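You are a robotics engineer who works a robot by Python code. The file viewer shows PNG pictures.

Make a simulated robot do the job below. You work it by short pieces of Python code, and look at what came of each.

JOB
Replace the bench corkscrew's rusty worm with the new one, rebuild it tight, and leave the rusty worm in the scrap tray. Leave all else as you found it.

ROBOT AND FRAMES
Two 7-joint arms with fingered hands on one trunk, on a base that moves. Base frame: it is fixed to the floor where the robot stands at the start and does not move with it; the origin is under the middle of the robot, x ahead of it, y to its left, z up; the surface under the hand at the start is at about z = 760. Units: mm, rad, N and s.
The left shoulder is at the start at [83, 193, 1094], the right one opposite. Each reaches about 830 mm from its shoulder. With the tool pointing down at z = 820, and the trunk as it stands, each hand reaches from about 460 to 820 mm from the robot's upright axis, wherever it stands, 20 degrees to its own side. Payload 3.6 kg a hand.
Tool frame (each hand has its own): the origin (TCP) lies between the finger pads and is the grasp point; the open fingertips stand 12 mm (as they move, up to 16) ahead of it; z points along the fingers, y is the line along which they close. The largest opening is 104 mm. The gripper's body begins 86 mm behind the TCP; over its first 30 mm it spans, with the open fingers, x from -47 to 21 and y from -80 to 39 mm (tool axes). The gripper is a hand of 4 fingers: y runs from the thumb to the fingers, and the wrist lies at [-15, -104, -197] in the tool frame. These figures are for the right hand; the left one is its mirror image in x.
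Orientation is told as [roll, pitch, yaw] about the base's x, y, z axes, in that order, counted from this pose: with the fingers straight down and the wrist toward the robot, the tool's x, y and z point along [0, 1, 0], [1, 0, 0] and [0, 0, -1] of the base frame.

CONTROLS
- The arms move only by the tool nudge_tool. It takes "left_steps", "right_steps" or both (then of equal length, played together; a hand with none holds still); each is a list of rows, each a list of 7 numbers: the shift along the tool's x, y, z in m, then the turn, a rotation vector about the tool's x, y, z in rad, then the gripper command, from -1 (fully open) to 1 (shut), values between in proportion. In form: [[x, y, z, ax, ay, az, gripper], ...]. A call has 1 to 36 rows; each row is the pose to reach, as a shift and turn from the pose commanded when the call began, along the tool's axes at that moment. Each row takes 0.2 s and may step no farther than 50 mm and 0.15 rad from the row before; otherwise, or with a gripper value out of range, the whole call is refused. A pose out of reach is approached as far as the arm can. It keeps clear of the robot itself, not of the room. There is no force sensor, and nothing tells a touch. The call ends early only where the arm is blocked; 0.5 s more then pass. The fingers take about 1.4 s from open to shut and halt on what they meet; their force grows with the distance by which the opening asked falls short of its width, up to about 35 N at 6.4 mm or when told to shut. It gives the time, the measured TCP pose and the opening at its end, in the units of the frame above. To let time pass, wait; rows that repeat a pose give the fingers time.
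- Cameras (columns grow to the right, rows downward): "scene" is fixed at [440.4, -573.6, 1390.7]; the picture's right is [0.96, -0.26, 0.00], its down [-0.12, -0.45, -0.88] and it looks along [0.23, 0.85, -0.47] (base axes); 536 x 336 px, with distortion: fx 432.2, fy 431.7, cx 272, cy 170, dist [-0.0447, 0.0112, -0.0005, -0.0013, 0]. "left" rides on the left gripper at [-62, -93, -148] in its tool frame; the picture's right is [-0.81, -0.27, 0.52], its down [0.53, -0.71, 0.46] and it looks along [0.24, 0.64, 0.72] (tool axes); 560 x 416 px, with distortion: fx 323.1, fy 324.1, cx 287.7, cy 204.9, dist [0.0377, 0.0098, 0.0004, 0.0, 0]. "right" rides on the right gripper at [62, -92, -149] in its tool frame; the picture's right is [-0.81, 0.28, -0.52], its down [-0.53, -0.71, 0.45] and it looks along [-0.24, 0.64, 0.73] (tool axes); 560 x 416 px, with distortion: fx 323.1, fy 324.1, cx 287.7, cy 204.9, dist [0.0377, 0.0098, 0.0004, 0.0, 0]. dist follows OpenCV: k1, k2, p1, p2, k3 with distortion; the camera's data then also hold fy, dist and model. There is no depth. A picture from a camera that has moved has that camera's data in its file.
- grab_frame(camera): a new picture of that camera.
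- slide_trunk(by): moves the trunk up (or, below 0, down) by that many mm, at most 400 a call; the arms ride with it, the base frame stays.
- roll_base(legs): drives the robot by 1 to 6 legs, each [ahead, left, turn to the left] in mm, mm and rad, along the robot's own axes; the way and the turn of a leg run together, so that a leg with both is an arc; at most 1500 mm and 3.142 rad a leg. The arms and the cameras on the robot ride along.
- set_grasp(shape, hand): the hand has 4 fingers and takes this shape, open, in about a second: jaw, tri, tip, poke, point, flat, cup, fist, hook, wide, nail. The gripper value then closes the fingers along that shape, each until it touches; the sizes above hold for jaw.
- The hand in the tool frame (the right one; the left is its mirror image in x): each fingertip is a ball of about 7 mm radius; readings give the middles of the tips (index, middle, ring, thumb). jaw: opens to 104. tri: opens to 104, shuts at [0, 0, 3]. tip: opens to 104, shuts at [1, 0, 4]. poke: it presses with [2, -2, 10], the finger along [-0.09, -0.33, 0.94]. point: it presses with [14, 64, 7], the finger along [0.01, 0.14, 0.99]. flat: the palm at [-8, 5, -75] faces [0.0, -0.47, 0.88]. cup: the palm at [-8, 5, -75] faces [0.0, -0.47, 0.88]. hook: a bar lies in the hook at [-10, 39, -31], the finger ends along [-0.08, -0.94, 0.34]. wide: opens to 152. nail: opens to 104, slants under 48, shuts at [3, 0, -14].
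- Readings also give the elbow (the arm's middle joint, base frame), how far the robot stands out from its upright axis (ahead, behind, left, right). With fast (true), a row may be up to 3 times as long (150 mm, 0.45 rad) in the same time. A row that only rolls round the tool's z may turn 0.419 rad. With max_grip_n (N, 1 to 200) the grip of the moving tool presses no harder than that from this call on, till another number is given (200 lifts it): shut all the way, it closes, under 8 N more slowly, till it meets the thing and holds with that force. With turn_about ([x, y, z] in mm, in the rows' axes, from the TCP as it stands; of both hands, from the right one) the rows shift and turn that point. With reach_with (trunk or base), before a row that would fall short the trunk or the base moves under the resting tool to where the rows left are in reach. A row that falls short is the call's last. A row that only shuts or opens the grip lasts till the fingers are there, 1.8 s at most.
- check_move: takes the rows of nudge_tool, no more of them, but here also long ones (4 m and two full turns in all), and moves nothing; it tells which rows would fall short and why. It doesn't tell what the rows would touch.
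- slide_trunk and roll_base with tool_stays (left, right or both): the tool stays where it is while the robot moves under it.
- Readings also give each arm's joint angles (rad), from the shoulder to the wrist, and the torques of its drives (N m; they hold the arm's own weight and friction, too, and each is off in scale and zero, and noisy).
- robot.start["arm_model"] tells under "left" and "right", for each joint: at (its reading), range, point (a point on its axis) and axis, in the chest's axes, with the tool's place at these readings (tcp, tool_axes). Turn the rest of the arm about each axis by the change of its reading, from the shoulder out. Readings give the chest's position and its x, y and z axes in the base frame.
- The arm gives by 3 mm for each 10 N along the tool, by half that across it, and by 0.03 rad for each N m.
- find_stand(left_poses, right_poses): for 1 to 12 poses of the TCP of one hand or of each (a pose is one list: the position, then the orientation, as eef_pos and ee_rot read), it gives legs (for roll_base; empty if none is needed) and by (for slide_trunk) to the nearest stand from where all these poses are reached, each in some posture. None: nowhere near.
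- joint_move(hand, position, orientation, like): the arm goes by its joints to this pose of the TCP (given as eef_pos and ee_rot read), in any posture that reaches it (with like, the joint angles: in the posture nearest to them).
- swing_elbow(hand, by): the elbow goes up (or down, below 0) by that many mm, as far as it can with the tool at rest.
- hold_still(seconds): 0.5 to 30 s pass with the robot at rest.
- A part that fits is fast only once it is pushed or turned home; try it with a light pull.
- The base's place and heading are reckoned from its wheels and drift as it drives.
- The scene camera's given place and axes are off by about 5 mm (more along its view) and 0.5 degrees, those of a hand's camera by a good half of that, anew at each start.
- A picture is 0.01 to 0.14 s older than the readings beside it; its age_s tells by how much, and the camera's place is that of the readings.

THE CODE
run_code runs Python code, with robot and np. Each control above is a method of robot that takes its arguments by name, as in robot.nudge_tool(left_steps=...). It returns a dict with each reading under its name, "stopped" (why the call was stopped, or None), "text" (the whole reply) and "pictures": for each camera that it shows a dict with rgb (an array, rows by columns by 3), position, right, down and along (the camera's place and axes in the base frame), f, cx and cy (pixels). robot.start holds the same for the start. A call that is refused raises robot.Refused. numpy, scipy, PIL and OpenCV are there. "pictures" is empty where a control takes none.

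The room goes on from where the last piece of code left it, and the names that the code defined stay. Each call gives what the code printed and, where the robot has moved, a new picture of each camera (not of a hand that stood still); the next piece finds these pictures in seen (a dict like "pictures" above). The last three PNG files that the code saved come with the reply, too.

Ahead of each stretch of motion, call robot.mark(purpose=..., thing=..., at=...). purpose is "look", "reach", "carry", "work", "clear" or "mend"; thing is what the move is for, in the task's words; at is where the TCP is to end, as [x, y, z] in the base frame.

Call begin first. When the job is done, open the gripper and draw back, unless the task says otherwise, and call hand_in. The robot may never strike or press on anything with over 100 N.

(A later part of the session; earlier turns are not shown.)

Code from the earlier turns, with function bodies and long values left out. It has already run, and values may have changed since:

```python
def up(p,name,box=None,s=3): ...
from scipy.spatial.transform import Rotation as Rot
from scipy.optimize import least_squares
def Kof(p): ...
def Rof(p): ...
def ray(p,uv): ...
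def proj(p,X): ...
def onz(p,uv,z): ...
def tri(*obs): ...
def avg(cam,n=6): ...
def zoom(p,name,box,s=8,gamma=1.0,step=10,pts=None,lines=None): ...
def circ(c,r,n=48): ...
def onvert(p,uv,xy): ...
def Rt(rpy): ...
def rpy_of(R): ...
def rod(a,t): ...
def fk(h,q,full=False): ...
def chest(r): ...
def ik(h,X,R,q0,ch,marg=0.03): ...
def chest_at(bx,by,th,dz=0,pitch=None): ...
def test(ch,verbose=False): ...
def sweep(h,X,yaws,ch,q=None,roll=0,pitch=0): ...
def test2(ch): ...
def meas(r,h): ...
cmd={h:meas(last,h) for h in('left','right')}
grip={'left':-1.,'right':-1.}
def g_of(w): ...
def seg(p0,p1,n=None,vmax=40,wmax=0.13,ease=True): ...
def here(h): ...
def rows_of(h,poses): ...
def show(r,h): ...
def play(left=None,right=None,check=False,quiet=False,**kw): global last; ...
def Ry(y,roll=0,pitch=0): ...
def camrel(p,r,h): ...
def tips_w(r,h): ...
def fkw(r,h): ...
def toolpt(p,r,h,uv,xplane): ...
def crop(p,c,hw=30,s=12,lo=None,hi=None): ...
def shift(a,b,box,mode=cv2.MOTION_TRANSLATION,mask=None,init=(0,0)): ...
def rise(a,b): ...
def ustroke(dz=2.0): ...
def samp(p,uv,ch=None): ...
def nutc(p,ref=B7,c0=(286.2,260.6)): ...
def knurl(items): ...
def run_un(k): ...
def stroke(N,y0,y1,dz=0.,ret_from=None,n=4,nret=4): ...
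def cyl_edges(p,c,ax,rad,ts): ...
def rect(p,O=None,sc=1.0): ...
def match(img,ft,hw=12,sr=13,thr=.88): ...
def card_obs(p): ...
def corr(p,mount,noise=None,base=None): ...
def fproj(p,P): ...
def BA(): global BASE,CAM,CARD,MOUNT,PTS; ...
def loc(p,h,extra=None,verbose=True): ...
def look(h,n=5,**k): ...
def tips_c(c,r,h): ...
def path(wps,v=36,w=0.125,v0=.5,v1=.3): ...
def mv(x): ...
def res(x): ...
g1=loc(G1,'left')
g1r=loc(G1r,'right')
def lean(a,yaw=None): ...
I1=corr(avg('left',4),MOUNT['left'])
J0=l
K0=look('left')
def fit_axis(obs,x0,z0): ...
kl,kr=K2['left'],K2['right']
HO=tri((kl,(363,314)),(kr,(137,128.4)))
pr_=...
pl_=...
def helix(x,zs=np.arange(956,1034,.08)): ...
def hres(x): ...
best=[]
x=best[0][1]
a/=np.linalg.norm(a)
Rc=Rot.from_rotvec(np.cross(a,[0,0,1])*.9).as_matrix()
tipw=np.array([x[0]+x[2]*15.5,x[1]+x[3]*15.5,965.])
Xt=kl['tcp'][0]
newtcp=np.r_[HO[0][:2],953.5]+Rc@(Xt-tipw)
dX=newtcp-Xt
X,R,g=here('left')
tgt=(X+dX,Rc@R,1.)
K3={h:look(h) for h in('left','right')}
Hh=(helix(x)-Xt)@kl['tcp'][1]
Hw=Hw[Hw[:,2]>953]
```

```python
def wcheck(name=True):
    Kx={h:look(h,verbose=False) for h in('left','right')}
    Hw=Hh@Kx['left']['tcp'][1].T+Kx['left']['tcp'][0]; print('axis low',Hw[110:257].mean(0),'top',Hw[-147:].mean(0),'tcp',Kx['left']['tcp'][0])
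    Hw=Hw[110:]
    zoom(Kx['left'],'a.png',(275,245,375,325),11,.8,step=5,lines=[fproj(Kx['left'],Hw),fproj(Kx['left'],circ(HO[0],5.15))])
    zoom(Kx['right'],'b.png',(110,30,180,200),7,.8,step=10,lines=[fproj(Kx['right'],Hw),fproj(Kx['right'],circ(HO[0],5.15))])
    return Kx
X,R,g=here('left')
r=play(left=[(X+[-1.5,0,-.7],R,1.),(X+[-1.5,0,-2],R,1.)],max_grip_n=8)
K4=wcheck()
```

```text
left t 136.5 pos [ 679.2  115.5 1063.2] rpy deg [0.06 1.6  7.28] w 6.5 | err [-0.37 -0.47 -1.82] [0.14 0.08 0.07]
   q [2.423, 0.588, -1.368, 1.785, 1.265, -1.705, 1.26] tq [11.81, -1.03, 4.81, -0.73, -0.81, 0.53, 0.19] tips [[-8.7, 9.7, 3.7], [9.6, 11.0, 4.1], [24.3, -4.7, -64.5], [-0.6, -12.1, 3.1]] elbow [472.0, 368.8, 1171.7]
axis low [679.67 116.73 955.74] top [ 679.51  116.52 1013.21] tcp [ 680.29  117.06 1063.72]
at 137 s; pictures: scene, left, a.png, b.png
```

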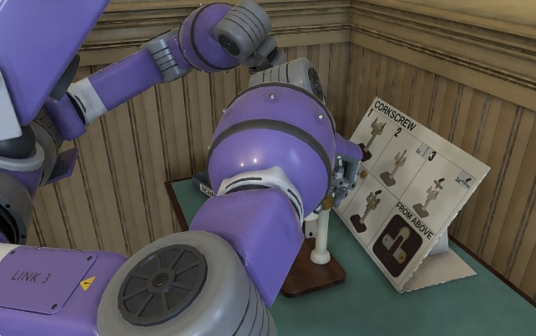

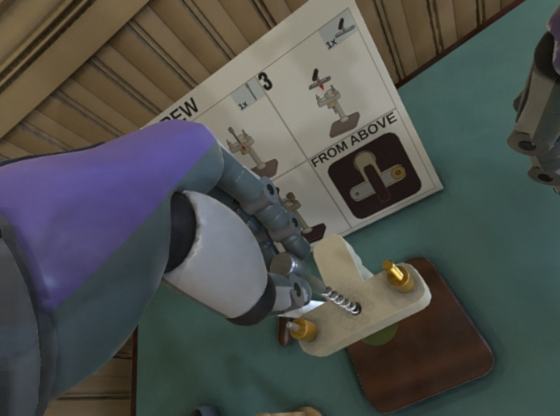

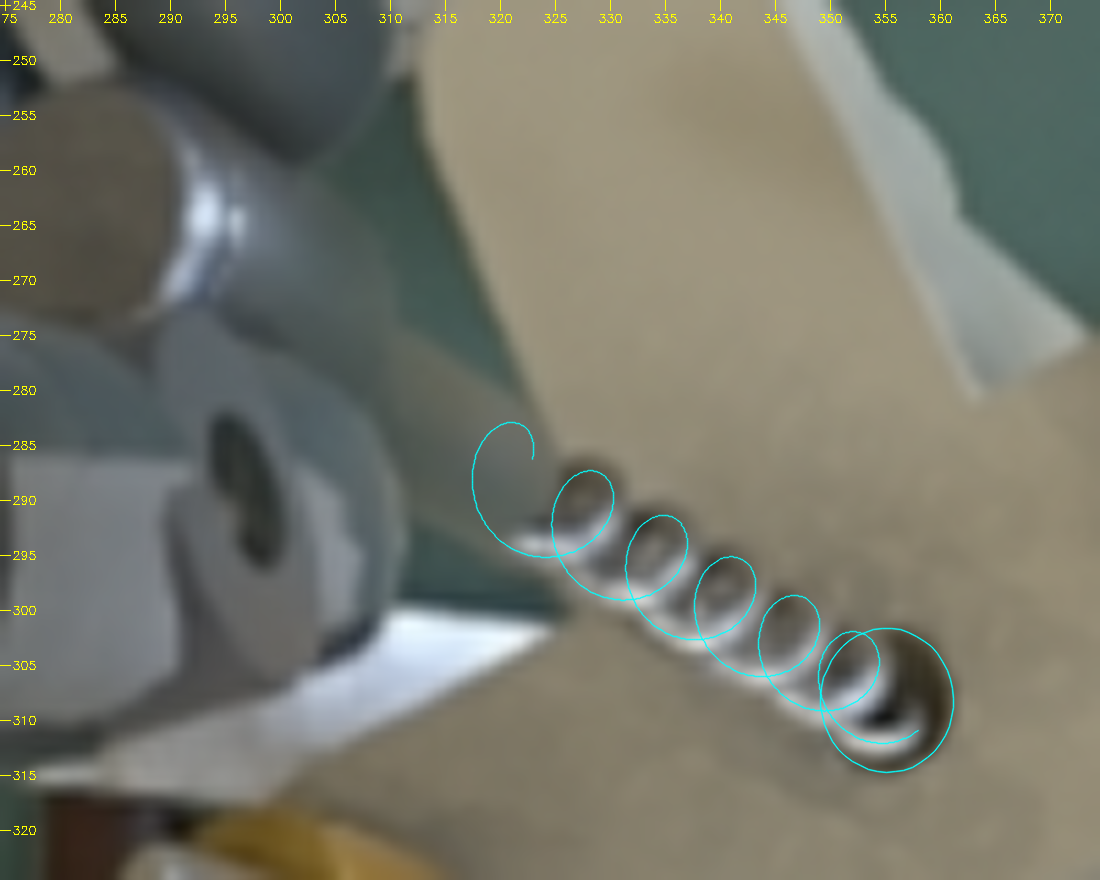

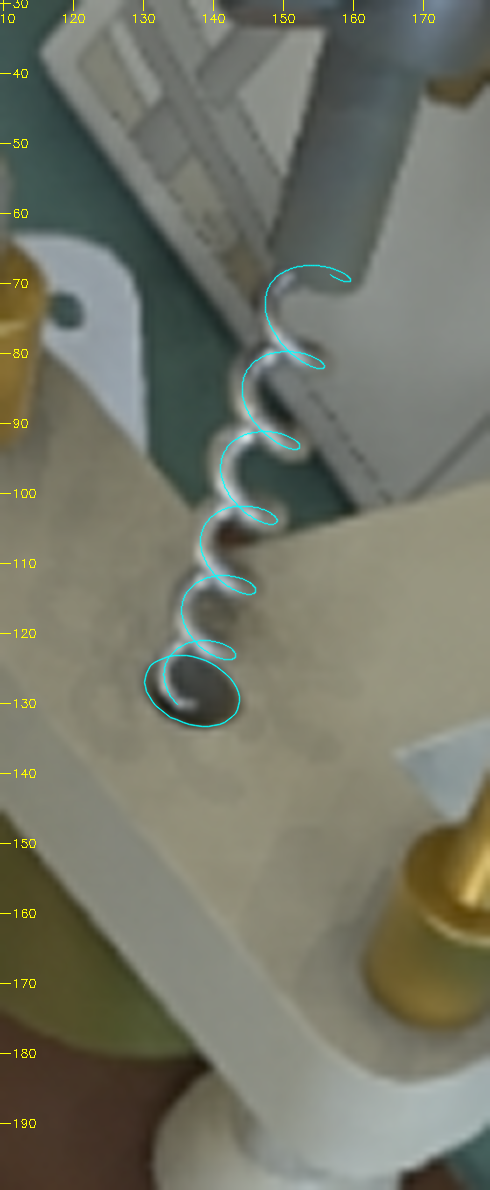

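```python
X,R,g=here('left')
r=play(left=[(X+[0,0,-z],R,1.) for z in(2,4.5,7.5,11,15)],max_grip_n=8)
K5=wcheck()
```

```text
left t 137.9 pos [ 679.2  114.9 1049.3] rpy deg [0.06 1.6  7.28] w 6.5 | err [-0.37 -1.07 -0.72] [0.14 0.08 0.07]
   q [2.395, 0.6, -1.377, 1.815, 1.243, -1.691, 1.278] tq [11.92, -2.33, 5.03, -0.82, -0.83, 0.51, 0.16] tips [[-8.7, 9.7, 3.7], [9.6, 11.0, 4.1], [24.3, -4.7, -64.5], [-0.6, -12.1, 3.1]] elbow [470.4, 376.8, 1163.0]
axis low [679.29 117.05 941.33] top [679.09 116.82 998.8 ] tcp [ 679.85  117.34 1049.31]
at 138 s; pictures: scene, left, a.png, b.png
```

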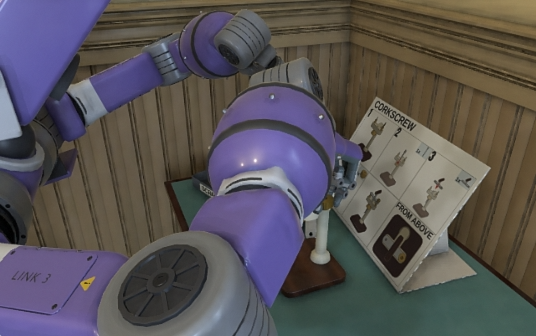

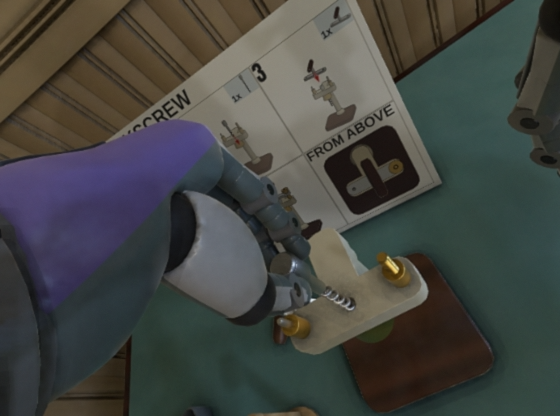

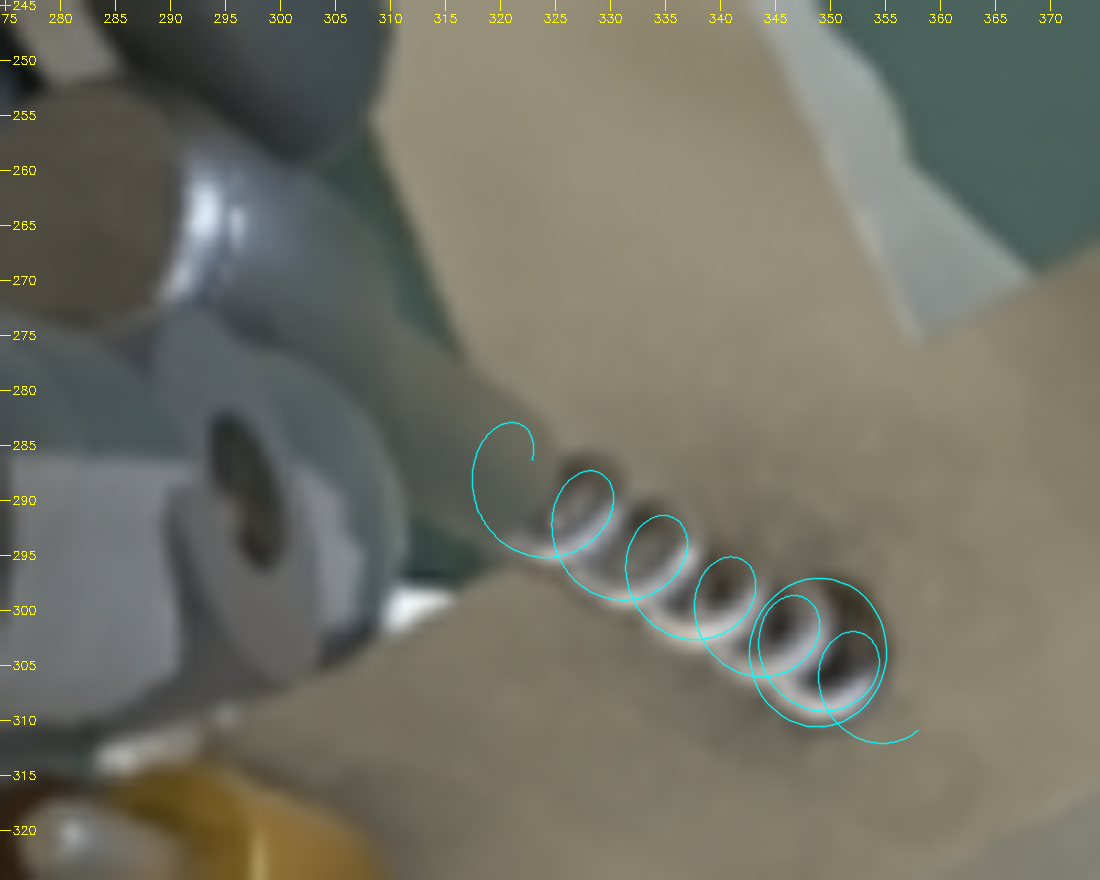

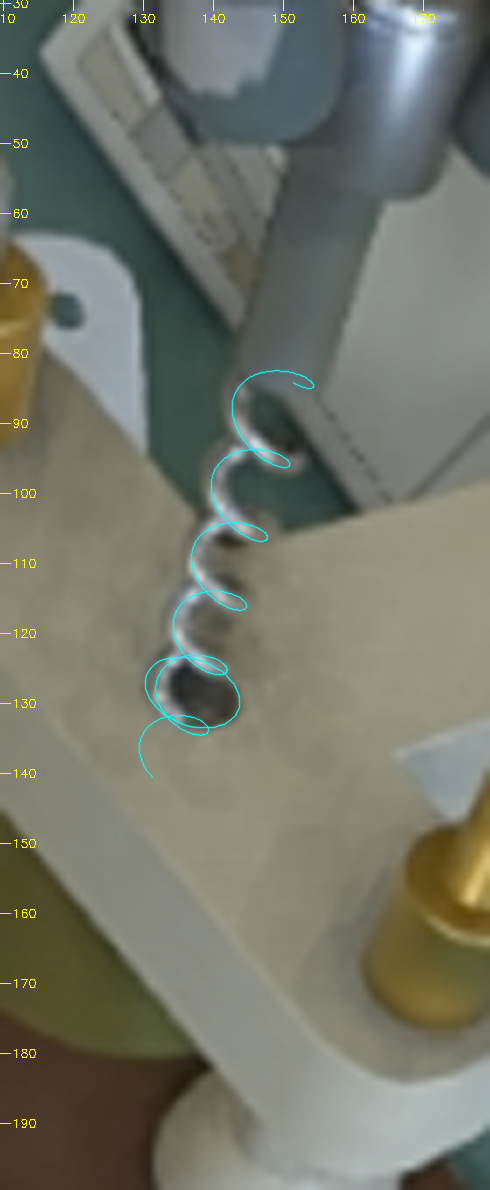

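```python
X,R,g=here('left'); X=X+[.4,-.3,0]
zs=[1042,1031,1019,1008,999,990,981,973,967,963.5]
r=play(left=[(np.r_[X[:2],z],R,1.) for z in zs],max_grip_n=8)
K6={h:look(h) for h in('left','right')}
zoom(K6['left'],'a.png',(240,200,400,360),6,.7,lines=[proj(K6['left'],circ([*HO[0][:2],z],8.2)) for z in(949.5,968)])
zoom(K6['right'],'b.png',(90,60,210,200),7,.7,lines=[proj(K6['right'],circ([*HO[0][:2],z],8.2)) for z in(949.5,968)])
```

```text
left t 140.2 pos [678.3 116.7 964.8] rpy deg [-0.06  1.43  7.22] w 6.9 | err [-1.67  1.03  1.3 ] [ 0.05 -0.1   0.02]
   q [2.255, 0.644, -1.463, 1.923, 1.098, -1.59, 1.374] tq [11.22, -0.93, 4.86, 0.3, -0.28, 0.03, 0.12] tips [[-8.7, 9.7, 3.7], [9.6, 11.0, 4.1], [24.3, -4.7, -64.5], [1.1, -12.6, 3.0]] elbow [471.0, 385.8, 1126.9]
loc left 41 corr [-0.44  2.64 -0.16 -1.74  3.3  -2.02] tcp [679.9  118.49 964.99] [0.   1.54 7.25]
loc right 41 corr [-0.33  0.03 -0.14  0.66 -0.97  0.8 ] tcp [ 664.32  -44.15 1034.34] [-0.17  0.06 29.94]
at 140 s; pictures: scene, left, a.png, b.png
```

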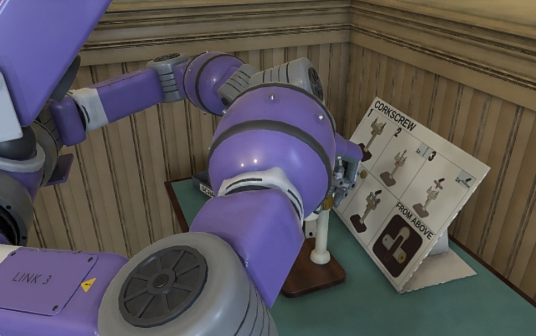

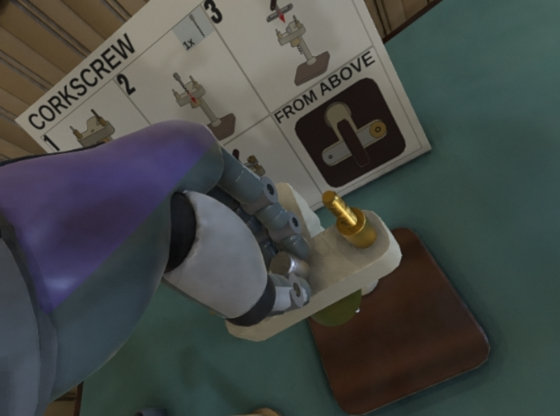

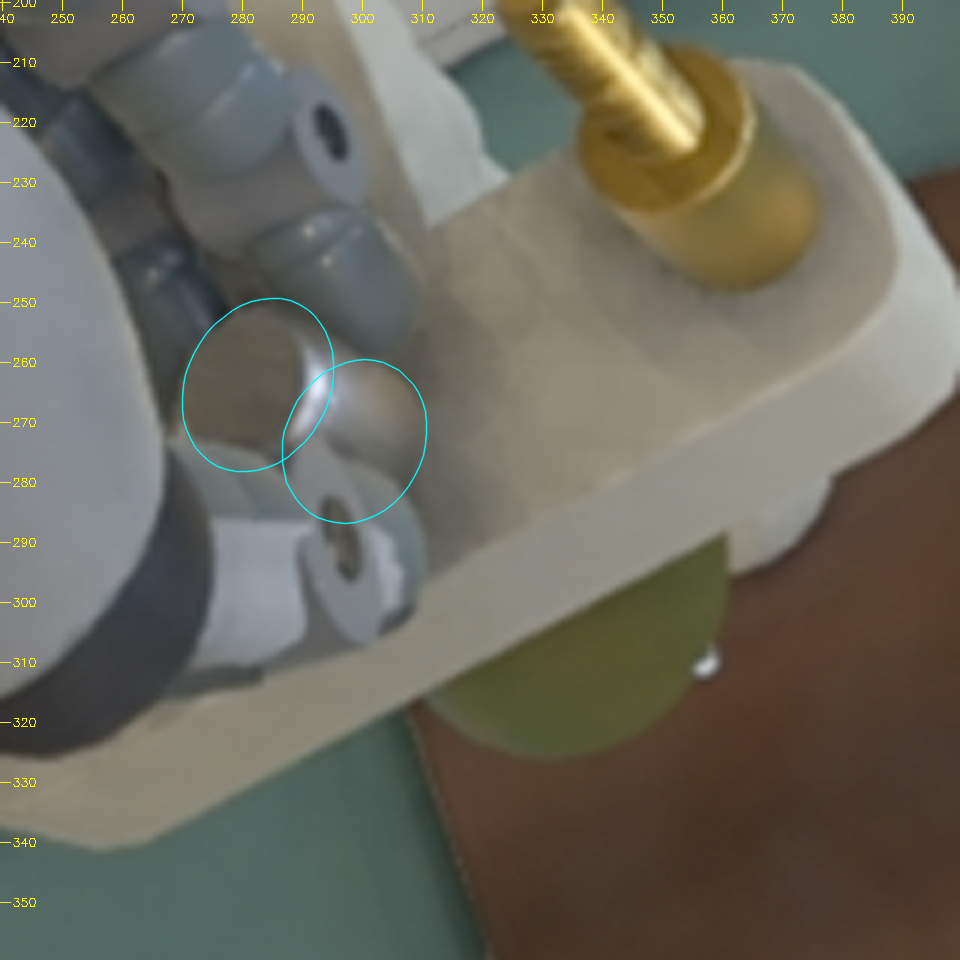

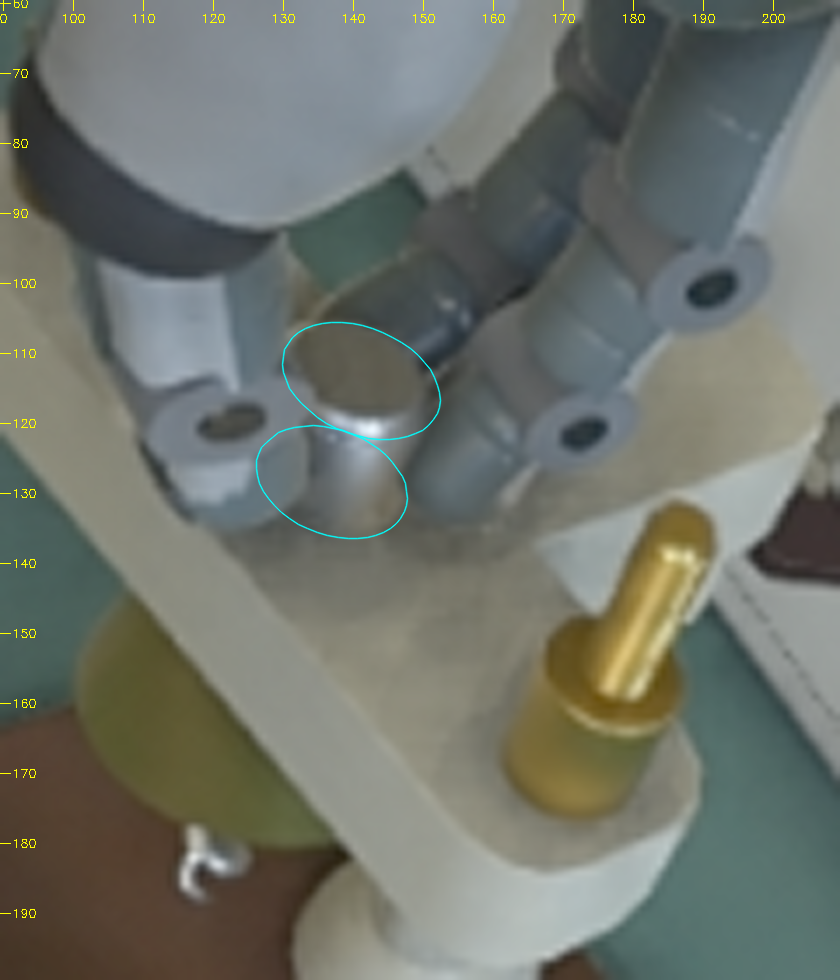

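```python
zoom(J0,'a.png',(280,125,410,230),10,.7,step=5)
zoom(K0,'b.png',(270,115,400,220),10,.7,step=5)
I1c=loc(avg0 if False else dict(I1,position=I1['position']),'left') if False else I1
zoom(I1,'c.png',(480,180,560,290),10,.7,step=5)
```

```text
at 140 s; pictures: a.png, b.png, c.png
```

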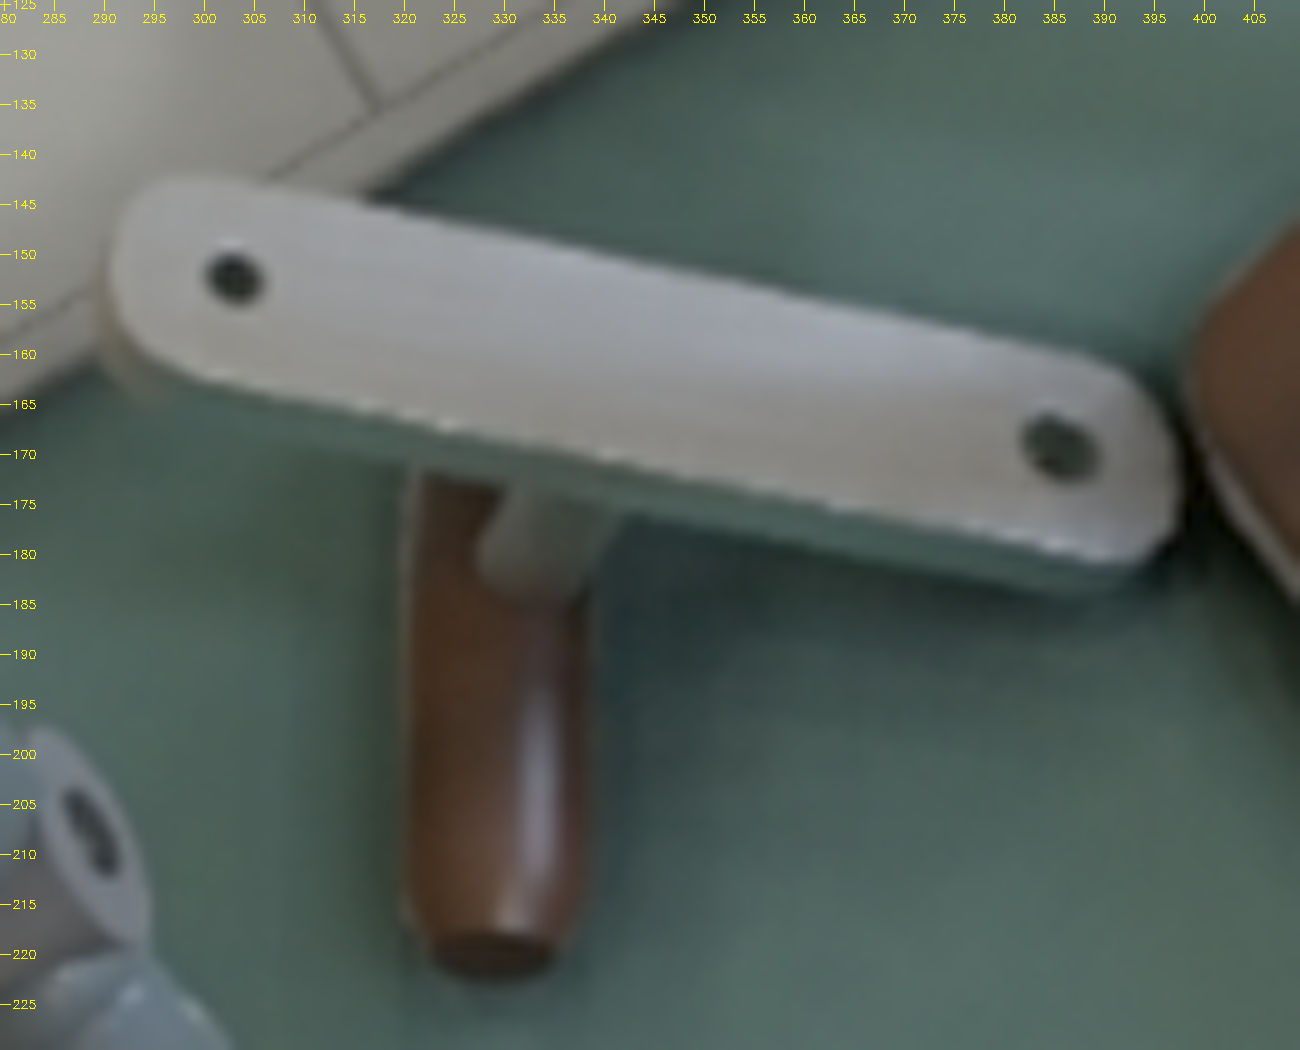

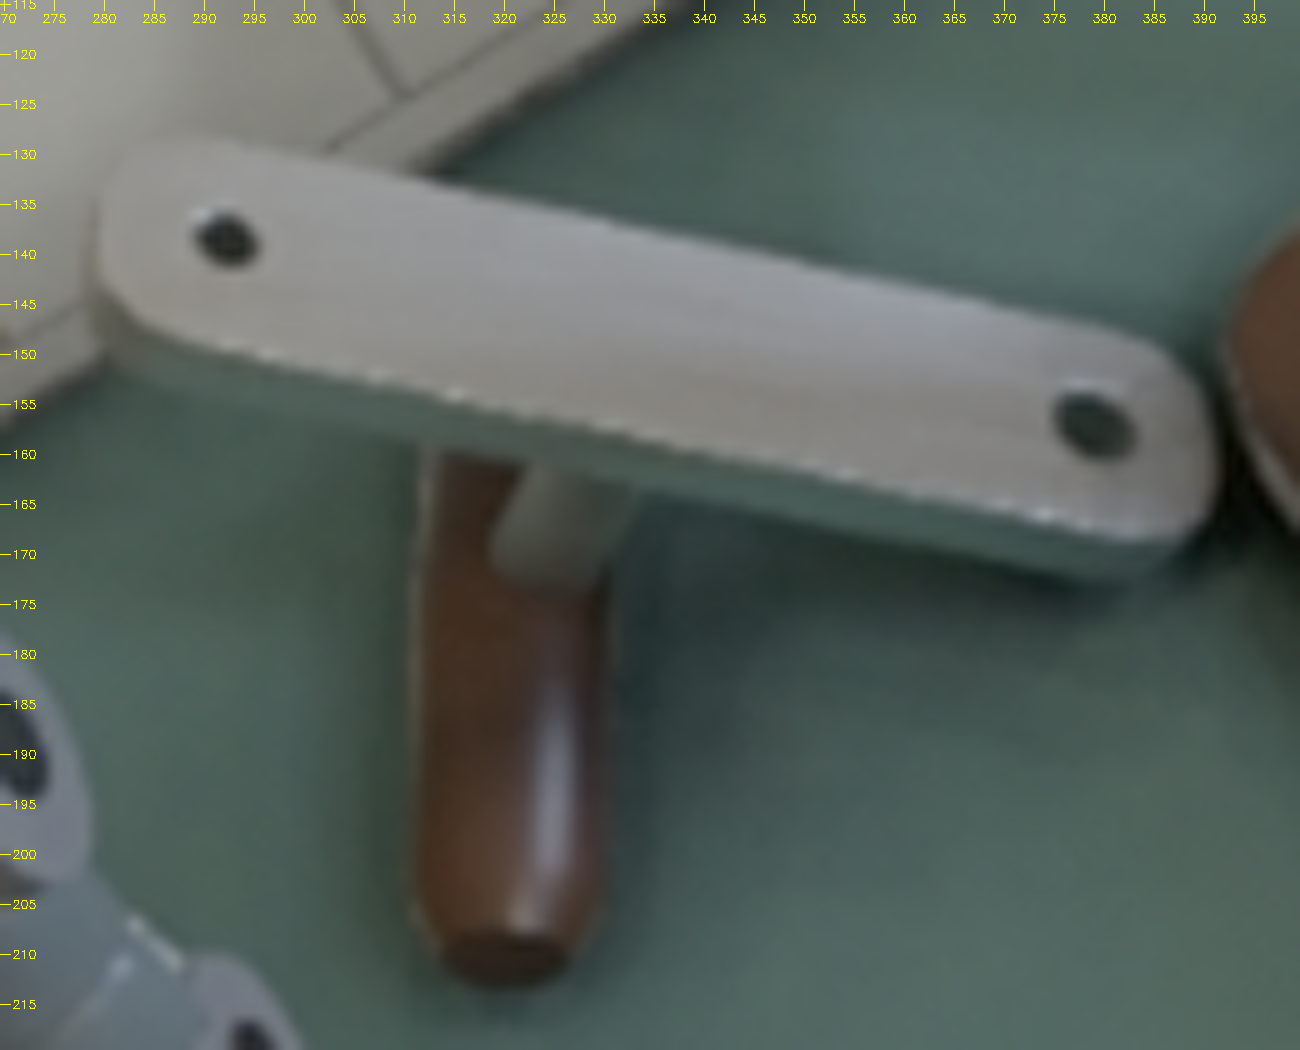

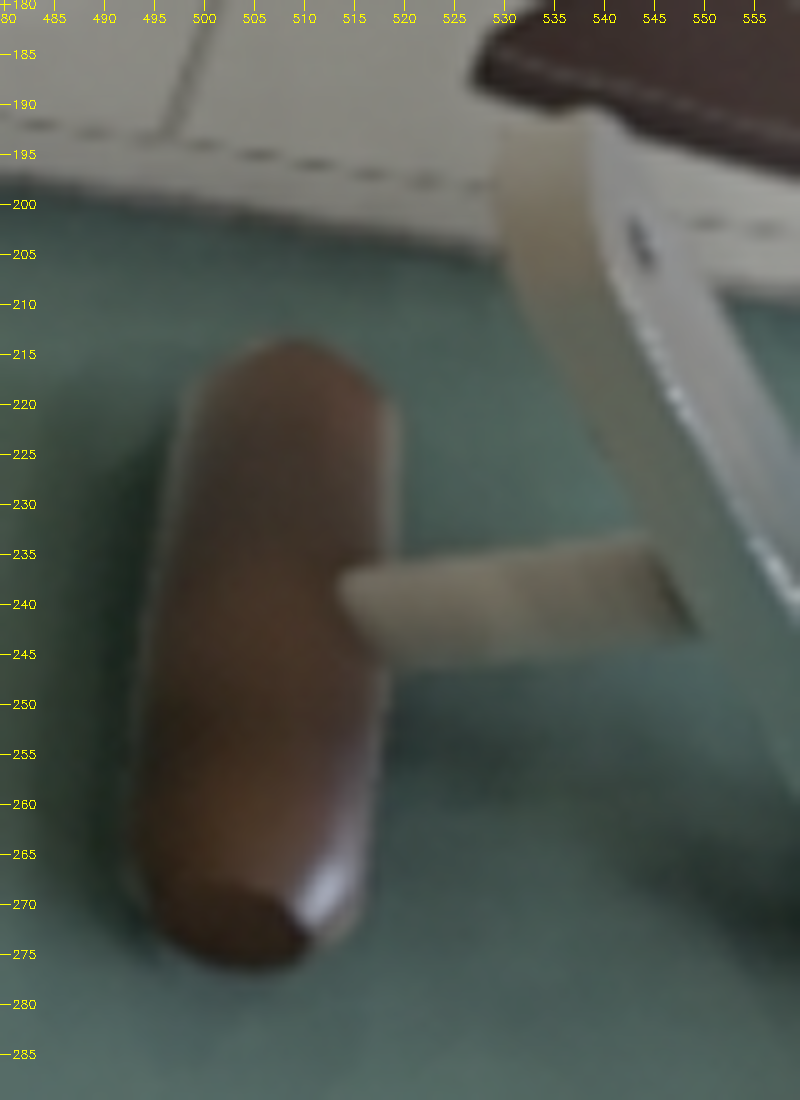

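```python
# bar frame: x=a (along handle, +x when fitted), y=b (towards the pin hole), z=c (up); origin mid of the plate's underside
HB=44.8; TH=6.8; HZ=48.3
def bar_lines(w=13.5,ln=58.3):
    out=[]
    for z in(0,TH):
        t=np.linspace(0,np.pi,12)
        out.append(np.vstack([np.c_[w*np.cos(t),ln-w+w*np.sin(t),z+0*t],np.c_[-w*np.cos(t),-(ln-w)-w*np.sin(t),z+0*t],[[w,ln-w,z]]]))
        out.append(circ([0,HB,z],3.3,16)); out.append(circ([0,-HB,z],4.4,16))
    t=np.linspace(0,2*np.pi,20)
    for a_,r_ in((-44.8,7),(0,10.7),(44.8,7)): out.append(np.c_[a_+0*t,r_*np.cos(t),HZ+r_*np.sin(t)])
    return out
def bar_draw(c,pose): return [fproj(c,Ln@pose[1].T+pose[0]) for Ln in bar_lines()]
def fit_bar(obs,X0,Rb0):
    def po(x): return X0+x[:3],Rot.from_rotvec(x[3:]/100).as_matrix()@Rb0
    def res(x):
        X,R=po(x); return np.concatenate([fproj(c,X+R@np.array(q,float))[0]-uv for c,q,uv in obs])
    s=least_squares(res,np.zeros(6)); print('res',s.fun.round(1)); return po(s.x)
ph=tri((J0,(303.1,152.5)),(K0,(292.4,138.7)),(g1,(317,249.2)),(g1r,(119,73.8)),(I1,(543.7,204))); print(ph)
sh=tri((J0,(385.6,169.6)),(K0,(379.1,157.3)),(g1,(389.2,246))); print(sh)
he=tri((J0,(328.8,220.2)),(K0,(320,210.6)),(g1,(351.3,303.2)),(I1,(503,272.5))); print(he)
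b_=ph[0]-sh[0]; b_/=np.linalg.norm(b_); a_=np.array([-b_[1],b_[0],0]); a_/=np.linalg.norm(a_); c_=np.cross(a_,b_); print(a_,b_,c_)
obs=[(c,[0,HB,0],uv) for c,uv in((J0,(303.1,152.5)),(K0,(292.4,138.7)),(g1,(317,249.2)),(g1r,(119,73.8)),(I1,(543.7,204)))]+[(c,[0,-HB,0],uv) for c,uv in((J0,(385.6,169.6)),(K0,(379.1,157.3)),(g1,(389.2,246)))]+[(c,[44.8,0,HZ],uv) for c,uv in((J0,(328.8,220.2)),(K0,(320,210.6)),(g1,(351.3,303.2)),(I1,(503,272.5)))]
BP=fit_bar(obs,(ph[0]+sh[0])/2,np.c_[a_,b_,c_]); print(BP)
bw=lambda q,P=None:(BP if P is None else P)[0]+(BP if P is None else P)[1]@np.array(q,float)
print('handle mid',bw([0,0,HZ]),'stud end',bw([0,-58.3,TH]),bw([0,-58.3,0]),'pin end',bw([0,58.3,0]))
print('base corner',[onz(J0,uv,773) for uv in[(398.5,163),(403,176),(408,145)]])
zoom(J0,'a.png',(280,125,410,230),9,.7,step=5,lines=bar_draw(J0,BP))
zoom(I1,'c.png',(480,180,560,290),9,.7,step=5,lines=bar_draw(I1,BP))
```

```text
(array([763.37, 274.72, 835.3 ]), [array([-0.3, -0.2]), array([-0.4, -0.2]), array([-0. , -0.2]), array([-0. ,  0.2]), array([-0.1,  0.8])])
(array([744.54, 212.46, 772.94]), [array([0.1, 0. ]), array([-0. , -0.1]), array([-0.,  0.])])
(array([720.5 , 288.49, 769.26]), [array([-0.1, -0.2]), array([-0.1, -0.3]), array([-0.2, -0. ]), array([0. , 0.7])])
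[-0.96  0.29  0.  ] [0.21 0.69 0.69] [ 0.2   0.66 -0.72]
res [-0.3 -0.2 -0.3 -0.2  0.  -0.2 -0.   0.2 -0.1  0.9  0.   0.  -0.1 -0.1  0.1  0.1 -0.2 -0.3 -0.2 -0.4 -0.2 -0.   0.1  0.6]
(array([753.69, 243.6 , 804.42]), array([[-0.96,  0.22,  0.2 ],
       [ 0.29,  0.69,  0.66],
       [ 0.  ,  0.69, -0.73]]))
handle mid [763.31 275.33 769.3 ] stud end [742.47 207.58 759.46] [741.11 203.11 764.4 ] pin end [766.28 284.09 844.44]
base corner [array([744.76, 198.34, 773.  ]), array([727.52, 200.4 , 773.  ]), array([760.38, 181.93, 773.  ])]
at 140 s; pictures: a.png, c.png
```

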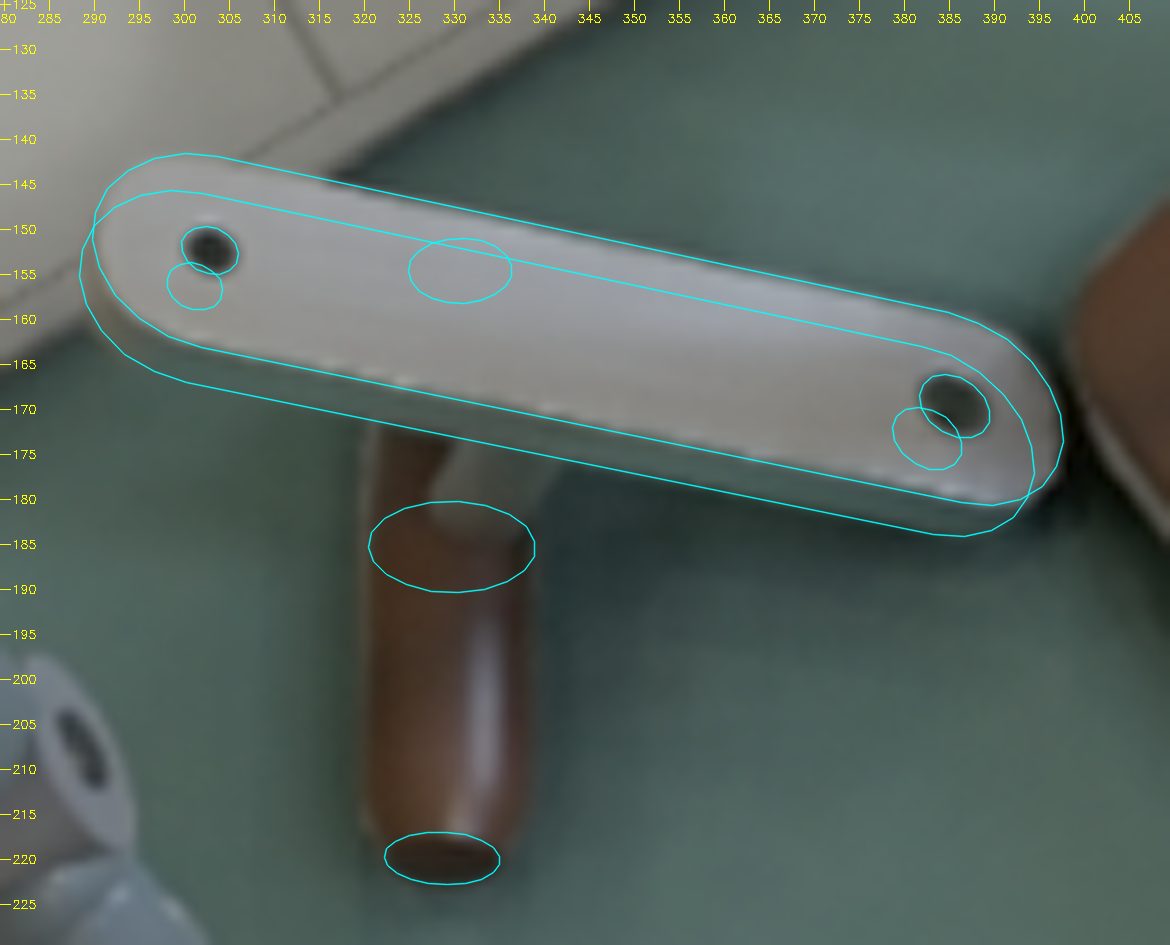

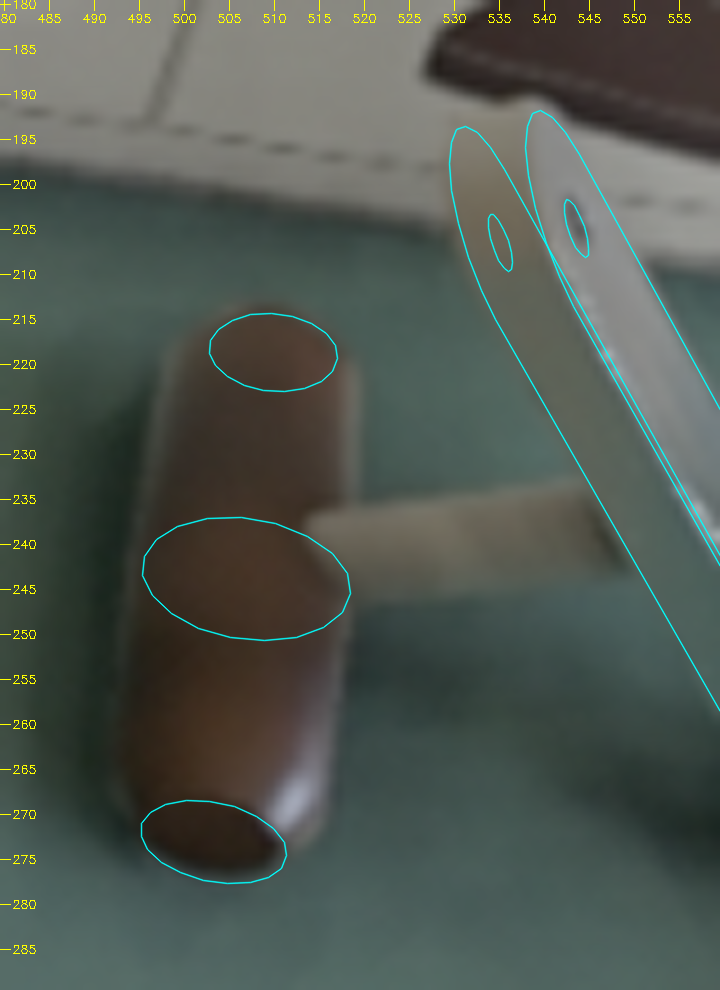

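```python
hb=np.rad2deg(np.arctan2(BP[1][1,1],BP[1][0,1]))-90
P0_=bw([0,39,3.5]); Rp=lean(20,hb); print(hb,P0_,Rp[:,2])
TIPZ=4.5
PG=P0_-Rp[:,2]*TIPZ
X,R,g=here('left'); go=g_of(26)
robot.mark(purpose='clear',thing="new worm",at=[680,118,1012])
play(left=[(X,R,go)],max_grip_n=8,quiet=True)
robot.mark(purpose='mend',thing="fallen handle bar",at=PG.tolist())
p=path([here('left'),([680,117,995],R,go),([684,140,1018],lean(2,5),g_of(30)),([725,235,1008],lean(12,-8),g_of(60)),(PG-Rp[:,2]*90,Rp,-1.)],v=32)
print([q[0].round().tolist() for q in p]); play(left=p,check=True)
r=play(left=p)
r=robot.set_grasp(shape='tip',hand='left'); last=r; grip['left']=-1.; show(r,'left')
l=look('left'); rr=look('right')
zoom(l,'a.png',(230,170,450,400),5,.7,lines=bar_draw(l,BP),pts=proj(l,tips_c(l,r,'left')))
zoom(rr,'b.png',(70,0,230,200),6,.7,lines=[proj(rr,circ([*HO[0][:2],z],8.2)) for z in(949.5,968)])
```

```text
-17.2649683451949 [762.81 272.98 828.65] [-0.1  -0.33 -0.94]
[[680.0, 116.0, 984.0], [681.0, 127.0, 1011.0], [688.0, 156.0, 1018.0], [700.0, 185.0, 1016.0], [714.0, 214.0, 1012.0], [728.0, 241.0, 1006.0], [742.0, 264.0, 989.0], [754.0, 282.0, 966.0], [762.0, 293.0, 945.0], [768.0, 300.0, 929.0], [772.0, 304.0, 917.0]]
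11 rows: every row is in reach
left fingertips at the last pose, as now bent (base frame): [[788.0, 288.0, 916.0], [792.0, 305.0, 910.0], [777.0, 347.0, 962.0], [751.0, 309.0, 914.0]]
left t 144.1 pos [771.9 303.6 916.2] rpy deg [-20.05  -0.06 -17.02] w 96.4 | err [-0.5  -0.25 -1.25] [-0.07 -0.04  0.25]
   q [1.974, 0.942, -1.255, 1.223, 1.765, -1.059, 0.002] tq [12.69, 0.17, 4.98, 1.03, 0.36, 0.93, 0.12] tips [[-9.0, 54.7, 3.9], [9.4, 57.3, 3.6], [25.2, -6.9, -55.8], [0.2, -57.9, 2.1]] elbow [410.8, 458.0, 1063.2]
left t 145.0 pos [771.8 303.4 916.6] rpy deg [-19.94   0.06 -17.07] w 98.8 | err [-0.6  -0.45 -0.85] [0.08 0.04 0.19]
   q [1.976, 0.944, -1.255, 1.225, 1.761, -1.059, 0.005] tq [12.61, 0.8, 5.09, 1.11, 0.5, 0.86, 0.11] tips [[-1.5, 57.7, 2.2], [9.4, -4.0, -41.7], [25.2, -6.9, -55.8], [-0.3, -60.9, 0.4]] elbow [410.8, 458.0, 1063.2]
loc left 44 corr [ 0.13  2.81  0.11 -0.12  1.33  0.15] tcp [773.15 305.71 916.  ] [-19.94   0.02 -17.13]
loc right 48 corr [-0.04 -0.19  0.11  0.78 -0.45  1.19] tcp [ 664.35  -44.21 1034.55] [-0.16  0.08 29.97]
at 145 s; pictures: scene, left, a.png, b.png
```

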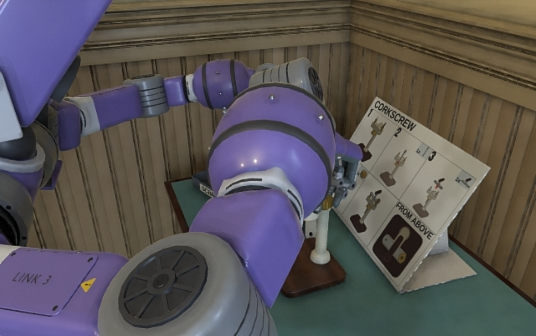

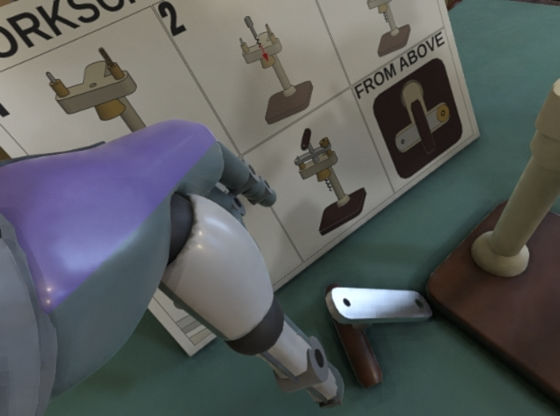

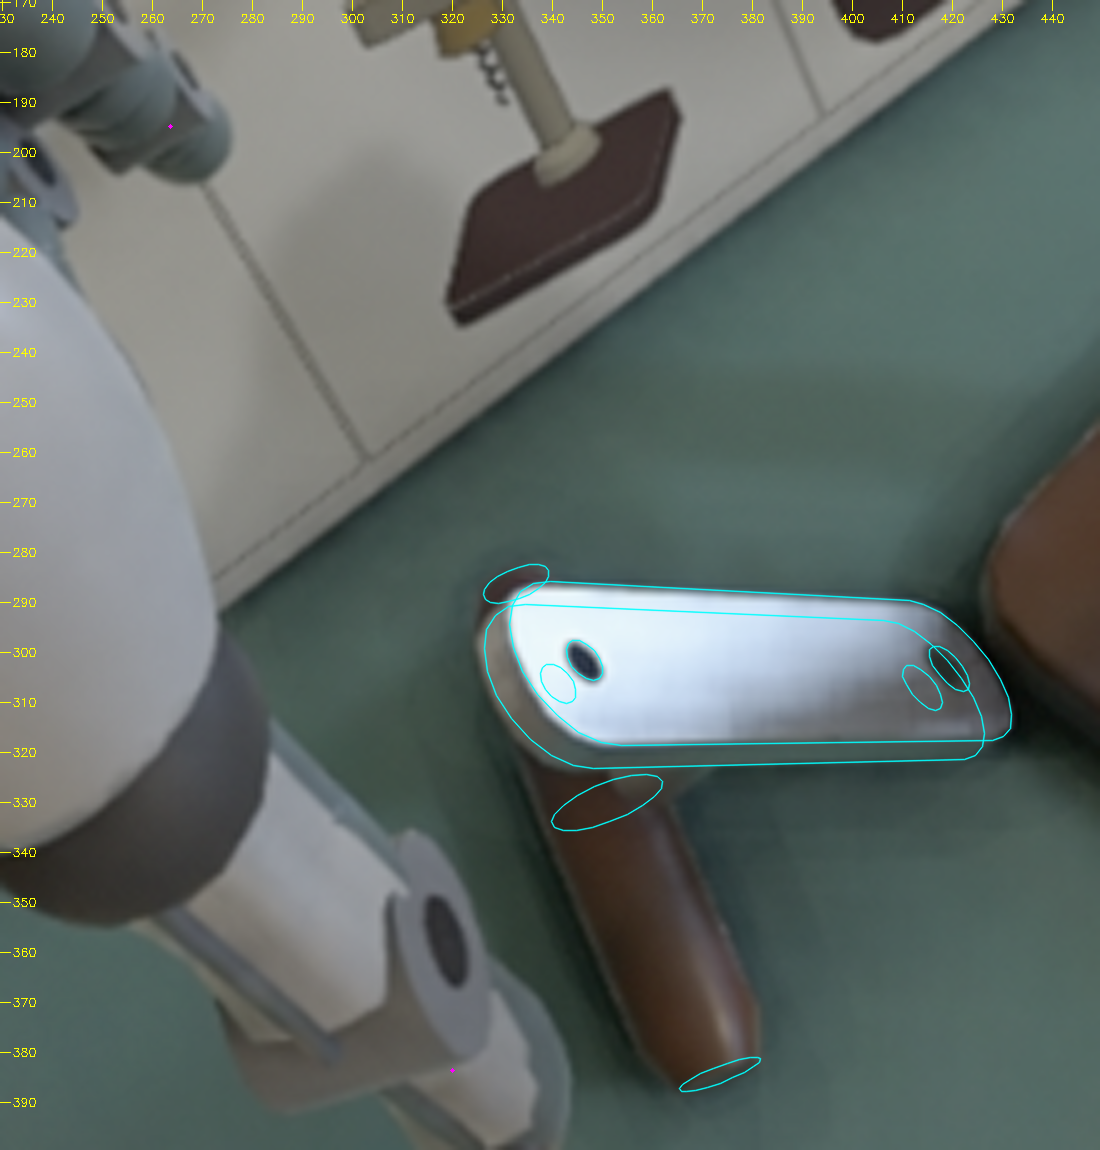

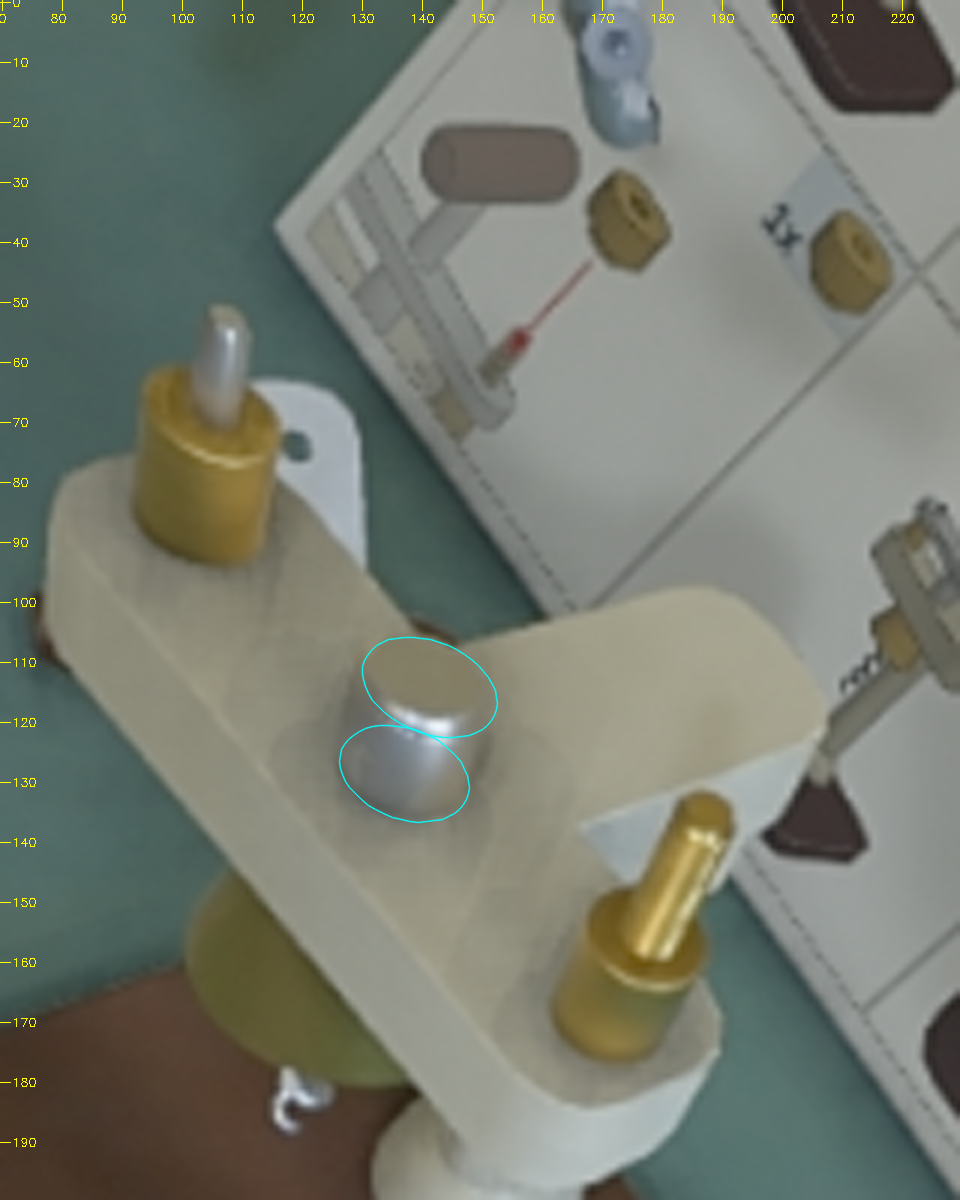

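```python
OFF=np.array([-2.0,0,4.5])
P0_=bw([0,41,3.5]); want=P0_-Rp@OFF
errc=l['tcp'][0]-cmd['left'][0]; print(errc)
PG=want-errc*np.array([1,1,.5])
p=path([here('left'),(PG-Rp[:,2]*35,Rp,g_of(48)),(PG,Rp,g_of(38))],v=18)
r=play(left=p)
def pinch_check():
    l=look('left'); rr=look('right',verbose=False); pc=l['tcp'][0]+l['tcp'][1]@OFF
    T=tips_c(l,last,'left')+l['tcp'][1]@[-1.2,0,1.0]
    print('pinch in bar frame',BP[1].T@(pc-BP[0]),'tips',(T[[0,3]]-BP[0])@BP[1])
    zoom(l,'a.png',(230,190,430,360),6,.7,lines=bar_draw(l,BP),pts=proj(l,T))
    zoom(rr,'b.png',(80,20,170,120),10,.7,lines=bar_draw(rr,BP),pts=proj(rr,T))
    return l,rr
l,rr=pinch_check()
```

```text
[ 0.75  1.87 -1.45]
left t 146.9 pos [762.8 274.7 834.5] rpy deg [-19.94   0.06 -17.07] w 38.6 | err [-0.7  -1.07  0.21] [0.08 0.04 0.19]
   q [1.81, 0.93, -1.288, 1.299, 1.702, -0.867, 0.038] tq [12.43, 2.2, 5.35, 1.29, 0.46, 0.91, 0.12] tips [[0.3, 25.2, 3.6], [9.1, -3.9, -47.0], [25.2, -6.9, -55.8], [-0.1, -27.8, 2.6]] elbow [408.0, 453.4, 1033.6]
loc left 22 corr [ 1.05  2.   -0.57 -2.59  1.32 -1.31] tcp [764.28 277.17 834.67] [-19.96   0.05 -17.12]
pinch in bar frame [-0.16 41.44  2.4 ] tips [[-25.36  41.88   3.37]
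 [ 27.64  42.53   2.69]]
at 147 s; pictures: scene, left, a.png, b.png
```

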